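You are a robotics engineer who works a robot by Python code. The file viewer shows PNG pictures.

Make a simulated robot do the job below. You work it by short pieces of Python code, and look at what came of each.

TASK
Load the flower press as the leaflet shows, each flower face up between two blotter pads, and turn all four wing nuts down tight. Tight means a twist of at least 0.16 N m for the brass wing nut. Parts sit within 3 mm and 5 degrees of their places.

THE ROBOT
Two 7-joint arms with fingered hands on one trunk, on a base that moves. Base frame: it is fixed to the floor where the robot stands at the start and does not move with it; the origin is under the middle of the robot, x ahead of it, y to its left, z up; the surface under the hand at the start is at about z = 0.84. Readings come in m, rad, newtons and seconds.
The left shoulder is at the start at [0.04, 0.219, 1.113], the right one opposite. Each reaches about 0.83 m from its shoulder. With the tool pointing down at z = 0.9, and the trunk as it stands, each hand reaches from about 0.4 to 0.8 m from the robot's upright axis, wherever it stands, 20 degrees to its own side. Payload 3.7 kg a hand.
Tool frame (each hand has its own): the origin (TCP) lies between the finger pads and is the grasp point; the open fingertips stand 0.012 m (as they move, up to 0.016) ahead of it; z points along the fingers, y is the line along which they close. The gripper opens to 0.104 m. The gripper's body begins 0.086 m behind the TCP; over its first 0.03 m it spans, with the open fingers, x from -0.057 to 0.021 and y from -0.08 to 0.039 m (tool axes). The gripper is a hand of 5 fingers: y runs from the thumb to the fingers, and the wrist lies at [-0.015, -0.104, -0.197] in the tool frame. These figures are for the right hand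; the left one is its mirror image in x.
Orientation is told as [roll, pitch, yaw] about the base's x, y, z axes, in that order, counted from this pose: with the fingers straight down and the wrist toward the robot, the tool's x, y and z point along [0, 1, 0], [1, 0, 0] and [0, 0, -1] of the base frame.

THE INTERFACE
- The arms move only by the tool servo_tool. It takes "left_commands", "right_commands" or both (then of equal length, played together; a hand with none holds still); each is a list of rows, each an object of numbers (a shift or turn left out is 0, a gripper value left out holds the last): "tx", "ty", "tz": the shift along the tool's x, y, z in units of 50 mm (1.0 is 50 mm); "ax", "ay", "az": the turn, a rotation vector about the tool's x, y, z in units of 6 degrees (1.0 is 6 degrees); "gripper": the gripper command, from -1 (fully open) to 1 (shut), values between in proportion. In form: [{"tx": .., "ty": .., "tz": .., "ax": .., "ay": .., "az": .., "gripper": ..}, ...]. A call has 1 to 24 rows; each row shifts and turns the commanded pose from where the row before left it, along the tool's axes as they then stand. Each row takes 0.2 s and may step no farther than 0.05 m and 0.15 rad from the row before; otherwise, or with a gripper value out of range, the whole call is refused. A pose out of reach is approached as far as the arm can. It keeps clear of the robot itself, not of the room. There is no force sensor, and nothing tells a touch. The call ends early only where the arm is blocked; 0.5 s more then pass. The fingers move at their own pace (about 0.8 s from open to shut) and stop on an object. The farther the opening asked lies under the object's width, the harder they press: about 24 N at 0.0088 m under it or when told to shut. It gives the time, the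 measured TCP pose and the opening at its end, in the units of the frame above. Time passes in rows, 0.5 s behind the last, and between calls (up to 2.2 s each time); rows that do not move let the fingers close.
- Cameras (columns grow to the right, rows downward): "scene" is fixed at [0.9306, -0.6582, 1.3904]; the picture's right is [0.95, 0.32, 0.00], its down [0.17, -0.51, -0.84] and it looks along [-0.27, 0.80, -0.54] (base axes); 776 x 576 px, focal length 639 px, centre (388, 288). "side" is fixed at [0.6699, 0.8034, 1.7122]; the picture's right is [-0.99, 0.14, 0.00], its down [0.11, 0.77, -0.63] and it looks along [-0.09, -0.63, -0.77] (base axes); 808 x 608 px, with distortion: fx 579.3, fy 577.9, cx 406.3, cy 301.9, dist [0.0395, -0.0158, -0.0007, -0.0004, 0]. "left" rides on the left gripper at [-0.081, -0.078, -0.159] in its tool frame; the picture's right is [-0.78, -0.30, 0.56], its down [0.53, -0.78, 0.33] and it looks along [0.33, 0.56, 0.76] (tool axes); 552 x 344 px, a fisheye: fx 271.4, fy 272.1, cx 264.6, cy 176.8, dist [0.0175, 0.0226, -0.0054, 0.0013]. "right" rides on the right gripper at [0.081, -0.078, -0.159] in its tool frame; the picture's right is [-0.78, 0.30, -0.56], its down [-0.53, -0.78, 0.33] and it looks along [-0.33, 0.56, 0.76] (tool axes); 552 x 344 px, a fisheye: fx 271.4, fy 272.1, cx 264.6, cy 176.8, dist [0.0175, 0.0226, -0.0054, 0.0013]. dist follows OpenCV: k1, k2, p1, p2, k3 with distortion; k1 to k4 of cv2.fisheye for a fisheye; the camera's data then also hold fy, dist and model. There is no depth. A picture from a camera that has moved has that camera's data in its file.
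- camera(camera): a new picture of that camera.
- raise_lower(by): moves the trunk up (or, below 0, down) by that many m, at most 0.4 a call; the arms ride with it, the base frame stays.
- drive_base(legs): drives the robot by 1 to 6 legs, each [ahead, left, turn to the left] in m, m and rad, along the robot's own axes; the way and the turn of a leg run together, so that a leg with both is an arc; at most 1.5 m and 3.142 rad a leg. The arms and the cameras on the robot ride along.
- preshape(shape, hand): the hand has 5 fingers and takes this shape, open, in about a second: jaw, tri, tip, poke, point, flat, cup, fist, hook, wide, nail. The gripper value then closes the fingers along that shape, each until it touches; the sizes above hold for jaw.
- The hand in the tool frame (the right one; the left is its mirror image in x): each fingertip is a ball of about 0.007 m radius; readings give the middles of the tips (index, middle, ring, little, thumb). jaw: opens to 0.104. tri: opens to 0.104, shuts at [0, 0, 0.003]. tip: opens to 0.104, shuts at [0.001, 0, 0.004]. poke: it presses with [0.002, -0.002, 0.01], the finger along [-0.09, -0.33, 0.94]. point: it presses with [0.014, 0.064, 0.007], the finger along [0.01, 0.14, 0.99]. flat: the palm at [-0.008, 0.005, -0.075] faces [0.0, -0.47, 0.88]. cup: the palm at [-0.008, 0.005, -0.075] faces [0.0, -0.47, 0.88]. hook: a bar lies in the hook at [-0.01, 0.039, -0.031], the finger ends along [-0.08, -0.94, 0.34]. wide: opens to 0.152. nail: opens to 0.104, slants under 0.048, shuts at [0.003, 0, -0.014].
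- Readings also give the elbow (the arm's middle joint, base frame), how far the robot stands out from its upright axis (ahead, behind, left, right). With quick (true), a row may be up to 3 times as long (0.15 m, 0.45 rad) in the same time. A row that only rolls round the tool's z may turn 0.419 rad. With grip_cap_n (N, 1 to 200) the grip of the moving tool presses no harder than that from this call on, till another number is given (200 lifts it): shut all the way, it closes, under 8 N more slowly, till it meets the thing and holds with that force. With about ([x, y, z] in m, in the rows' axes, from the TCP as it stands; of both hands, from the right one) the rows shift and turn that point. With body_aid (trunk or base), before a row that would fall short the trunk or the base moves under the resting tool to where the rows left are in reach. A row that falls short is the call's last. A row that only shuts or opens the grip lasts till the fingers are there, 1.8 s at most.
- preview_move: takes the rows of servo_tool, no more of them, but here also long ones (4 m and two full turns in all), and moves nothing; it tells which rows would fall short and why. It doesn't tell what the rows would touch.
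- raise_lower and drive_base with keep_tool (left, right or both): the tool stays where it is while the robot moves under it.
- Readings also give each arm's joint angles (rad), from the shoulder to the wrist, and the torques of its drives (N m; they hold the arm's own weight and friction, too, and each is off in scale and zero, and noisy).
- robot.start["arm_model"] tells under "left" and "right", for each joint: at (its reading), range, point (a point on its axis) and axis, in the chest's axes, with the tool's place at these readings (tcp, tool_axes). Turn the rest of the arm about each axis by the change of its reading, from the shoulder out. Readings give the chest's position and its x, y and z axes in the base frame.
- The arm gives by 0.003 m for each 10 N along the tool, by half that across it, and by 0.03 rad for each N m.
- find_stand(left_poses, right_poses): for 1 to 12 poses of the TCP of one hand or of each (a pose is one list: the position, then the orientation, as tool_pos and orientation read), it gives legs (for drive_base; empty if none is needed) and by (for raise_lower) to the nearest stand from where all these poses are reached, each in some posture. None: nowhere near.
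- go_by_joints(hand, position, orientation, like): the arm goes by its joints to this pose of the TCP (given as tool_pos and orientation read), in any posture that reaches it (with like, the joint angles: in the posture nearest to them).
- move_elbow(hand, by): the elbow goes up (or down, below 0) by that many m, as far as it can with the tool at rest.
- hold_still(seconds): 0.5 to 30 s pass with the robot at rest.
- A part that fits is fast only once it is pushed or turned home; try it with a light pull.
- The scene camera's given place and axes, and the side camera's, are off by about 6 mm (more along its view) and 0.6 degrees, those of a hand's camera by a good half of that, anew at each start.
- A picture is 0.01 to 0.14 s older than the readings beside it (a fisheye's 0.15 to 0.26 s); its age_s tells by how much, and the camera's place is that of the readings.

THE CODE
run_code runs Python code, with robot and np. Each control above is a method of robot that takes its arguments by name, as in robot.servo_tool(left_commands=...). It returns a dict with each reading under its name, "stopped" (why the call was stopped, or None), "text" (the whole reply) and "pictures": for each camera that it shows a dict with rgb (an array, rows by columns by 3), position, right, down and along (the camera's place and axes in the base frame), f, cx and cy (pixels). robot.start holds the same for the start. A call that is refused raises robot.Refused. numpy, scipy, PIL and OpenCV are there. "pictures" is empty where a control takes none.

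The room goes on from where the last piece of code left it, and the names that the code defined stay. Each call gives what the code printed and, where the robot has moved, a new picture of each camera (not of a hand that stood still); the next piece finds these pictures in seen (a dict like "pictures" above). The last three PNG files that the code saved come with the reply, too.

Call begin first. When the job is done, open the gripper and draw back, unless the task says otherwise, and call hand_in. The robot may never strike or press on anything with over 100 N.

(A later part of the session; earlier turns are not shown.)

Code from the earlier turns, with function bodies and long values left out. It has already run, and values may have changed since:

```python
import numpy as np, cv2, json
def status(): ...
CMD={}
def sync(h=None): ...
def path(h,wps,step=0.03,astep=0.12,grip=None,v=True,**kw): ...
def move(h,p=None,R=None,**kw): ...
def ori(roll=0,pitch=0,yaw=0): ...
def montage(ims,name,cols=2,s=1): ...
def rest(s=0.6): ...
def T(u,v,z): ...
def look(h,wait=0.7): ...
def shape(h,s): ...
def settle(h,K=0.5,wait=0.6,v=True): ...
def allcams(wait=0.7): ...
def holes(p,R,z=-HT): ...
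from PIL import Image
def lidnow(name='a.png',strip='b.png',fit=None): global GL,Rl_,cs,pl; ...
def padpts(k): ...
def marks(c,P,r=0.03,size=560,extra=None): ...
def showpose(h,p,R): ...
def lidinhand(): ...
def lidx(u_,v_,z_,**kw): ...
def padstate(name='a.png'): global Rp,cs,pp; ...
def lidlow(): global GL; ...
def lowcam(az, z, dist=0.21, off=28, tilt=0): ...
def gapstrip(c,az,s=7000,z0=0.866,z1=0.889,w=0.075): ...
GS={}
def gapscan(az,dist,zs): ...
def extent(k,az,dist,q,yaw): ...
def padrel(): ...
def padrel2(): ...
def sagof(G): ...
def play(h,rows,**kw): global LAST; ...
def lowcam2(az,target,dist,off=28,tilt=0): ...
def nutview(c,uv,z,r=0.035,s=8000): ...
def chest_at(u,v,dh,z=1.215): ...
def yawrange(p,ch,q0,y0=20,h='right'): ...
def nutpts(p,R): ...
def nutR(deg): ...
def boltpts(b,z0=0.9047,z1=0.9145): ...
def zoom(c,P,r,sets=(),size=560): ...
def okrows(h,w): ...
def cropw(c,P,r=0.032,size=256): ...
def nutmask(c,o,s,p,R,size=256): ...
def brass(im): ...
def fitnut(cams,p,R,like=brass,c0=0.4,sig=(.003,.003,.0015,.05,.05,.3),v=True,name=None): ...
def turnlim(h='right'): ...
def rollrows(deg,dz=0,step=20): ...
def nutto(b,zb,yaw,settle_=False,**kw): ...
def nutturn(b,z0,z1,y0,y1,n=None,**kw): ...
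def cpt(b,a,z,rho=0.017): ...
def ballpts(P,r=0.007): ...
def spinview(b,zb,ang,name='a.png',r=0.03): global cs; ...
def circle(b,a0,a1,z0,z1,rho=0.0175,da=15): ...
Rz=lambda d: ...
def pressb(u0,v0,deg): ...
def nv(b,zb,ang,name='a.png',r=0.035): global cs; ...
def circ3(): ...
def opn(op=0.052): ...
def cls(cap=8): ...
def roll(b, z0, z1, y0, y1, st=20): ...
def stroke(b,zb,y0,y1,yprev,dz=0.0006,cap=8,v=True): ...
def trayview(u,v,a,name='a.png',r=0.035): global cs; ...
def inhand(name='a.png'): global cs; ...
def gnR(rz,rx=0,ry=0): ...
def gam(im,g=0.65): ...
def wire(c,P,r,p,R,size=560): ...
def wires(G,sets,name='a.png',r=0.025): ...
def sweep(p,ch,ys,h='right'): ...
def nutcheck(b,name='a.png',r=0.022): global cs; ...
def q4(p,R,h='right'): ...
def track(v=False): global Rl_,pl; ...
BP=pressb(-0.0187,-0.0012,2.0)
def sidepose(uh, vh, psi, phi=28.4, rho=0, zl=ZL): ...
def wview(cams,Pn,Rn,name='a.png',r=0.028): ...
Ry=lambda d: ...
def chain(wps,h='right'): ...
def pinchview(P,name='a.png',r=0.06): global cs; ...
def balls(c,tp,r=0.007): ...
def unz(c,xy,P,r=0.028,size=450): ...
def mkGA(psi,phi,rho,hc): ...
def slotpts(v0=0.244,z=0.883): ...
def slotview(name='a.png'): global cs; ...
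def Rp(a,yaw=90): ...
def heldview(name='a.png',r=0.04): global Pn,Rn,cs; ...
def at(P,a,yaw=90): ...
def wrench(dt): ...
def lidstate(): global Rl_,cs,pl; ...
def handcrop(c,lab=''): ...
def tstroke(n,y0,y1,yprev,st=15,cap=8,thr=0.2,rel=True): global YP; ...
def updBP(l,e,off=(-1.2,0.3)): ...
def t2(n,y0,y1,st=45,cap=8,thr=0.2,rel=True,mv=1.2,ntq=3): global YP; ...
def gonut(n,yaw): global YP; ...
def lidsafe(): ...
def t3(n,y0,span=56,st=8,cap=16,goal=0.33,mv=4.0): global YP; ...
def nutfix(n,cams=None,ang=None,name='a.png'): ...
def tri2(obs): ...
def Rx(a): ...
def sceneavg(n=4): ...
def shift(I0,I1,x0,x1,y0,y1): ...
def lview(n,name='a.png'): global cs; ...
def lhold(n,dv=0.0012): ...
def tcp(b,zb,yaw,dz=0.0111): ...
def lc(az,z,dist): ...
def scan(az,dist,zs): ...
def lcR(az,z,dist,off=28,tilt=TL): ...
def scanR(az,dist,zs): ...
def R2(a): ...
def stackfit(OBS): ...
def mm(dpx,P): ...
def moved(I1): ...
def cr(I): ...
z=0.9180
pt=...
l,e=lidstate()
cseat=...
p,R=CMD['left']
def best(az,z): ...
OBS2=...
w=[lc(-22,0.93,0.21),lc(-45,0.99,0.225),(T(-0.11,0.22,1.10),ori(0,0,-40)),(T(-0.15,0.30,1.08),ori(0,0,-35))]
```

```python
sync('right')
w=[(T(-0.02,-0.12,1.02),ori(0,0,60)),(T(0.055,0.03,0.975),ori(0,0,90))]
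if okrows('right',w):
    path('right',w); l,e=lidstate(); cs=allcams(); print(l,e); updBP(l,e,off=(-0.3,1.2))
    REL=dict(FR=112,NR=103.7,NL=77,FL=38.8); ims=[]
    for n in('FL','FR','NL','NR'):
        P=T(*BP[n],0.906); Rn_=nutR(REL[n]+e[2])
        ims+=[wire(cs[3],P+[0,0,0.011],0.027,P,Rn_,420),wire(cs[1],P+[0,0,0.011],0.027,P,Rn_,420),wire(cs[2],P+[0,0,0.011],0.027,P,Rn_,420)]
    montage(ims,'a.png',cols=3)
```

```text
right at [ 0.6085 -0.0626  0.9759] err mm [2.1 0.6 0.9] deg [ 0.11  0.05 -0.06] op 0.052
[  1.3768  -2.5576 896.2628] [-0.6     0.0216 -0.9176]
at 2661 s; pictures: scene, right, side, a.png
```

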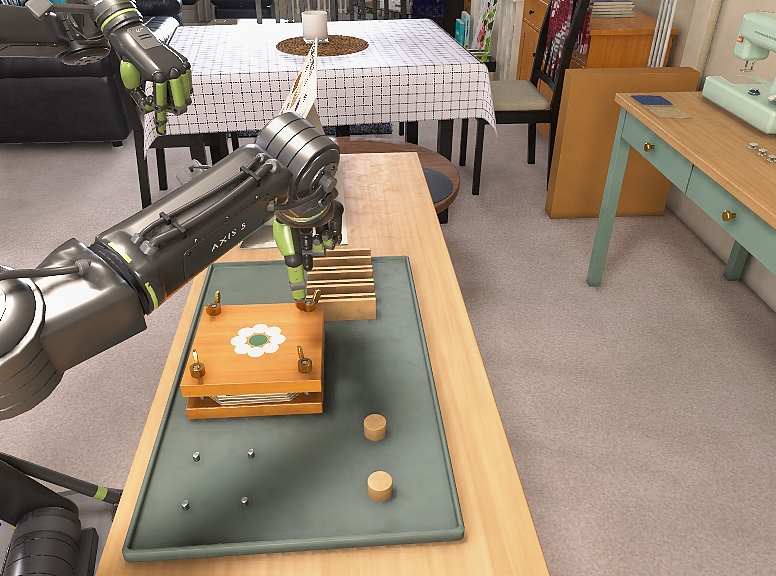

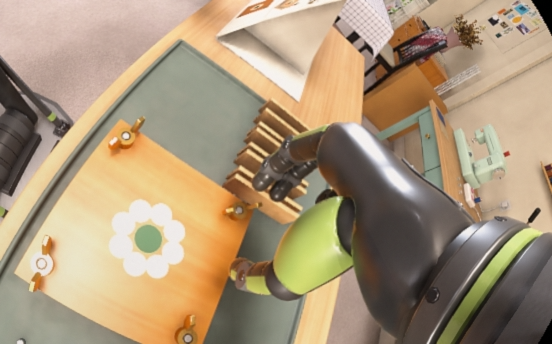

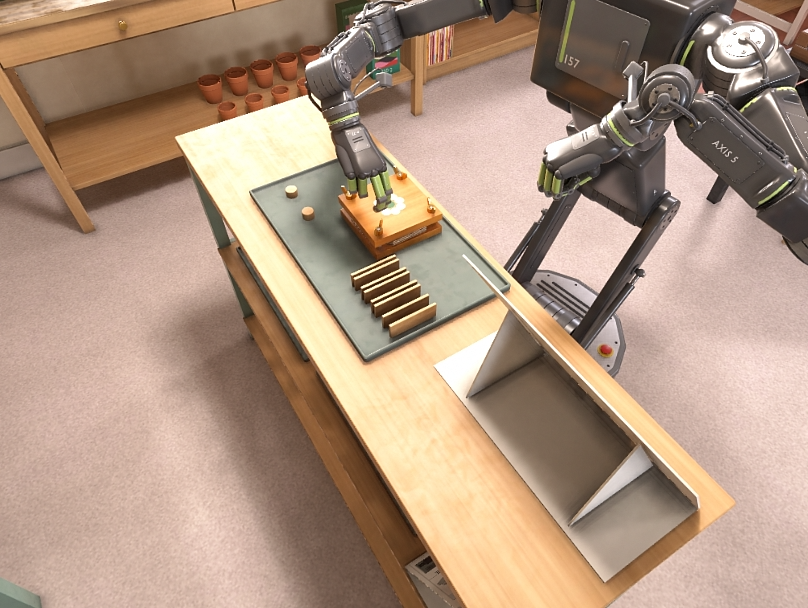

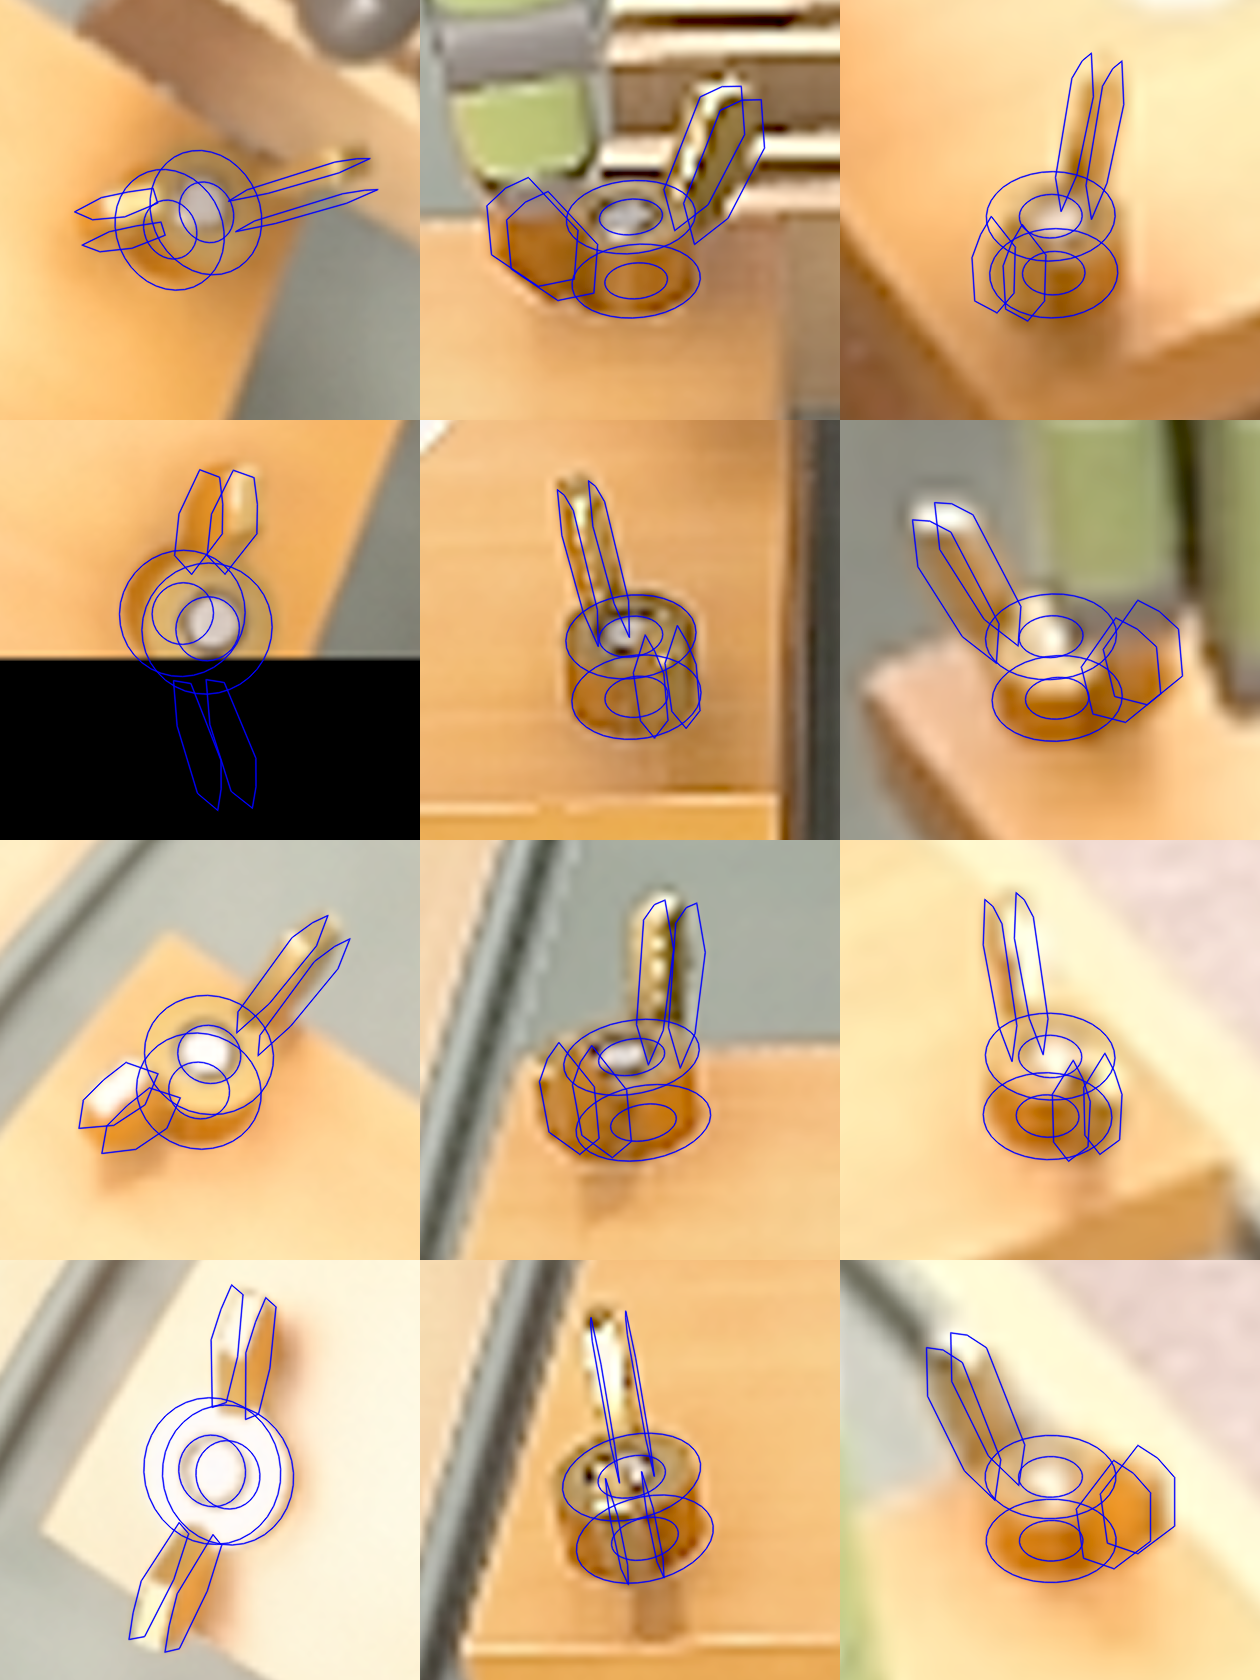

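```python
w=[(T(0.0,-0.08,1.04),ori(0,0,60)),(T(-0.09,-0.28,1.06),ori(0,0,30))]
if okrows('right',w): path('right',w)
shape('right','jaw'); shape('left','jaw')
play('right',[{'gripper':-1.0}],grip_cap_n=200); play('left',[{'gripper':-1.0}])
rest(4); status(); l,e=lidstate(); print(l.round(1),e.round(1))
montage([zoom(cs[i],T(0,0,0.89),0.15,[],600) for i in(0,2,3)],'a.png',cols=3)
```

```text
right at [ 0.5986 -0.4063  1.0615] err mm [ 1.6 -1.   1.5] deg [ 0.23 -0.17  0.18] op 0.052
jaw 0.1027 [ 0.0065  0.056   0.0037 -0.0111  0.0597  0.0037 -0.0282  0.054   0.0026 -0.0427  0.0477 -0.0144 -0.0001 -0.0592  0.0022]
jaw 0.0963 [-0.0053  0.0514  0.005   0.0111  0.0576  0.0036  0.0279  0.0539  0.0006  0.0437  0.0482 -0.0148 -0.0016 -0.0563  0.0031]
left [0.3102 0.1006 1.0771] [  0.    0.  -11.6] op 0.0971 jaw q [ 1.096  1.007 -0.787  2.416  1.361 -1.436  0.497] elb [0.0011 0.3048 1.1511]
right [ 0.5987 -0.4062  1.0615] [ 0.  -0.3 53.7] op 0.1021 jaw q [ 1.018  2.07  -1.096  2.143  1.974 -0.789 -0.328] elb [ 0.3131 -0.6731  1.3014]
base [0.0942, -0.2133, 0.583] chest [0.095, -0.2107, 1.2204] t 2671.2 stopped None
[  0.9  -2.4 895.5] [-0.2  0.5 -1. ]
at 2672 s; pictures: scene, right, left, side, a.png
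```

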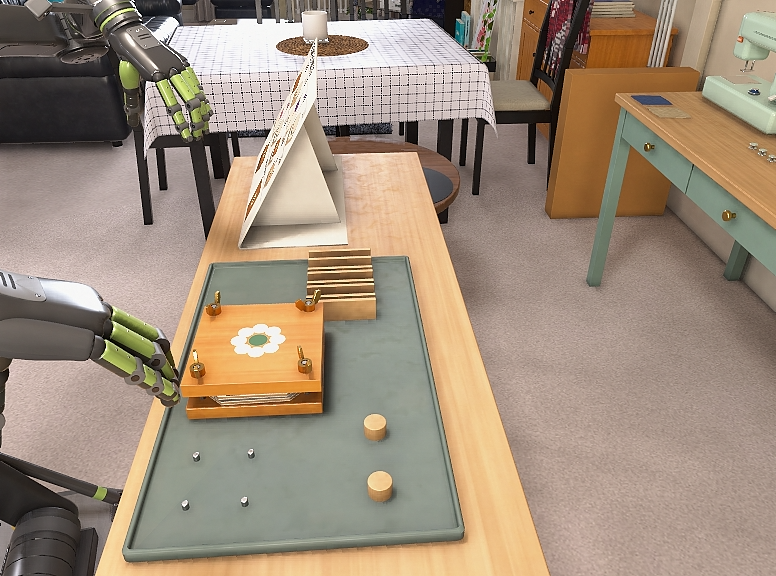

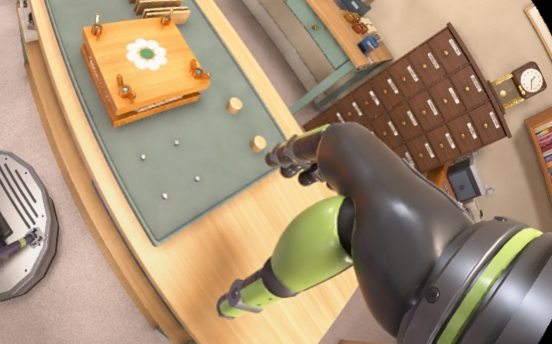

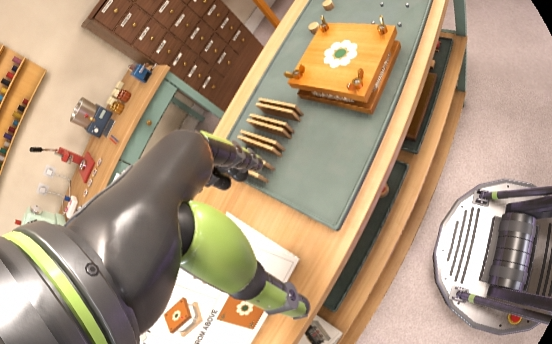

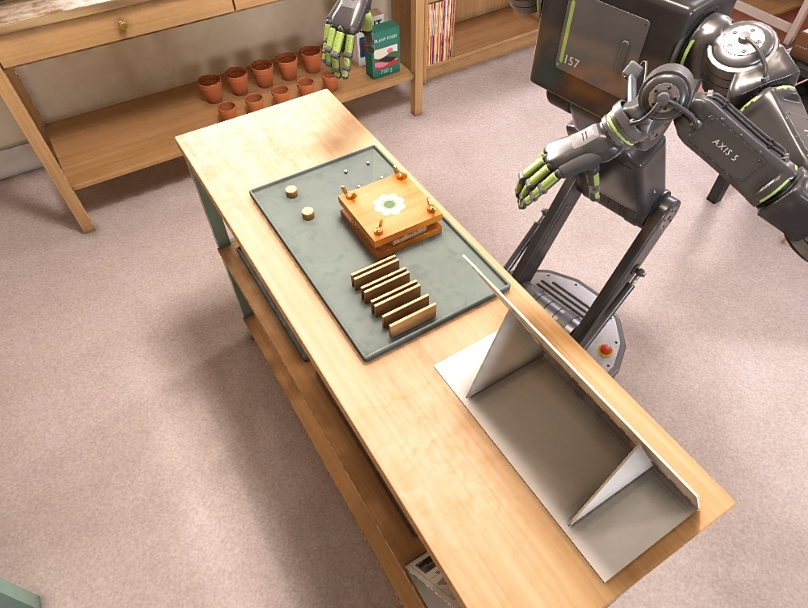

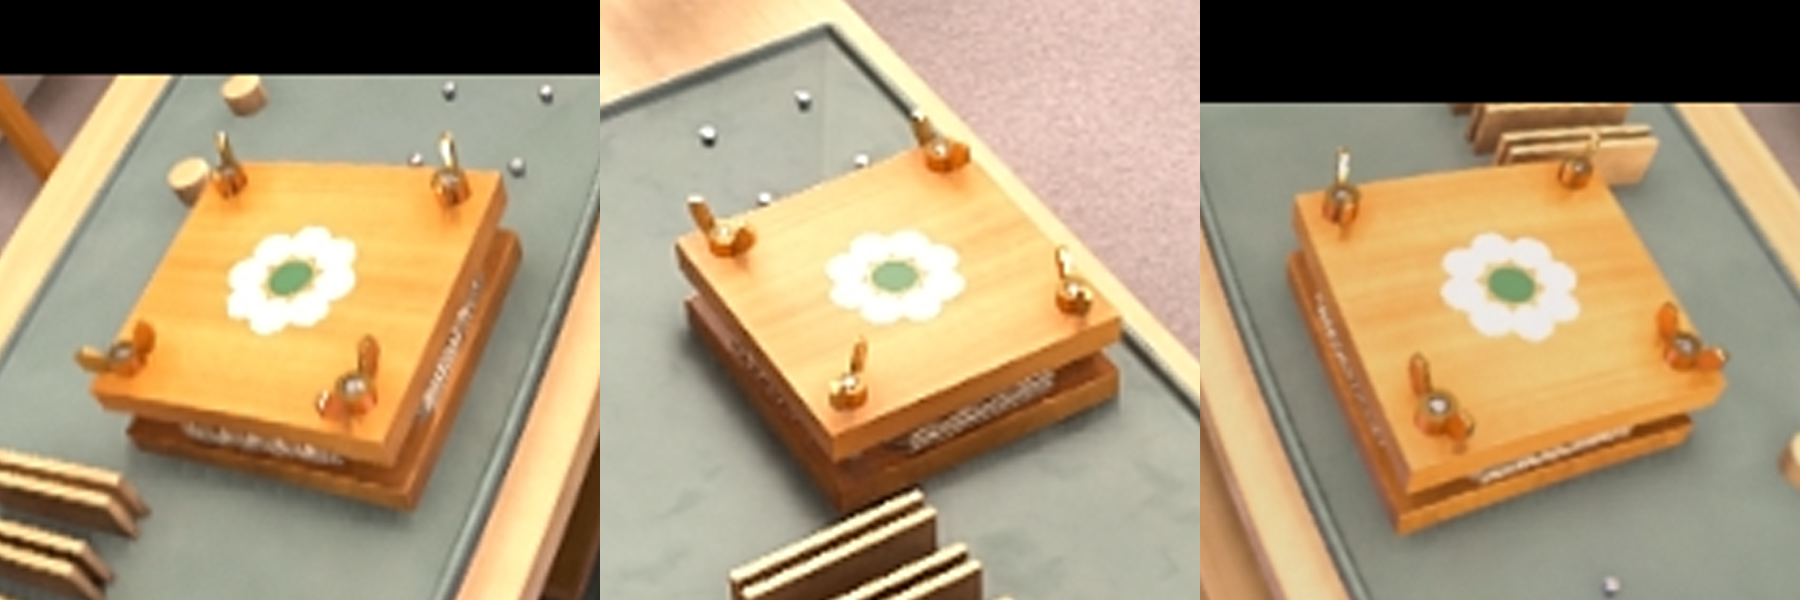

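```python
from PIL import Image
for c in ["scene","side"]:
    r = robot.camera(camera=c)
    p = r["pictures"][c]
    Image.fromarray(p["rgb"]).save(f"/tmp/final_{c}.png")
print(r["text"][:1500])
```

```text
taken
at 2674 s; pictures: final_scene.png, final_side.png
```

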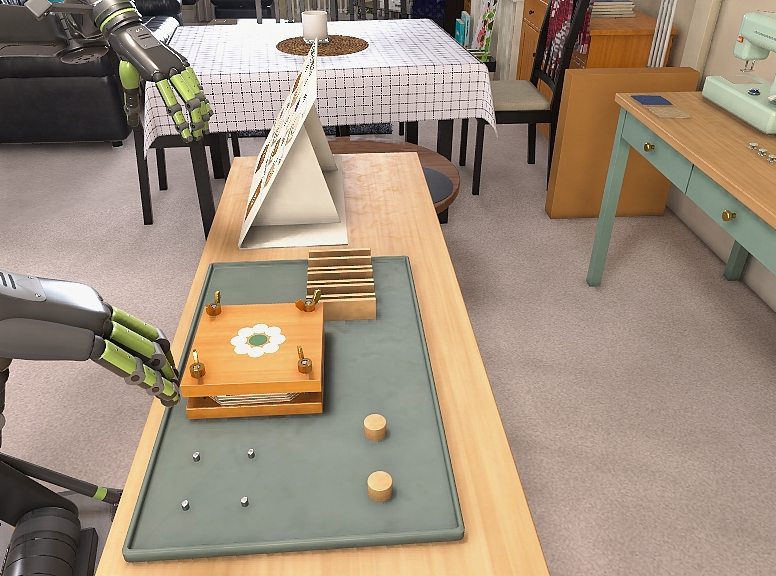

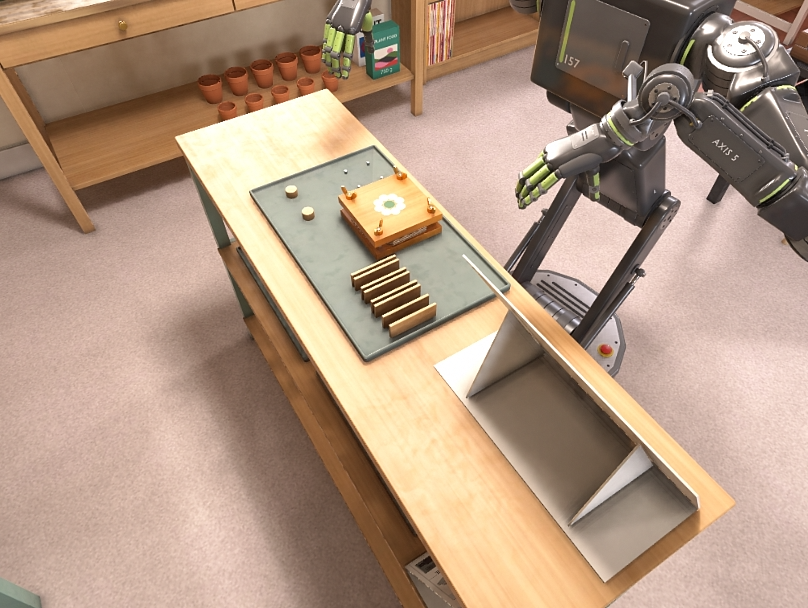

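Request:
hand_in()

```text
Handed in.
```

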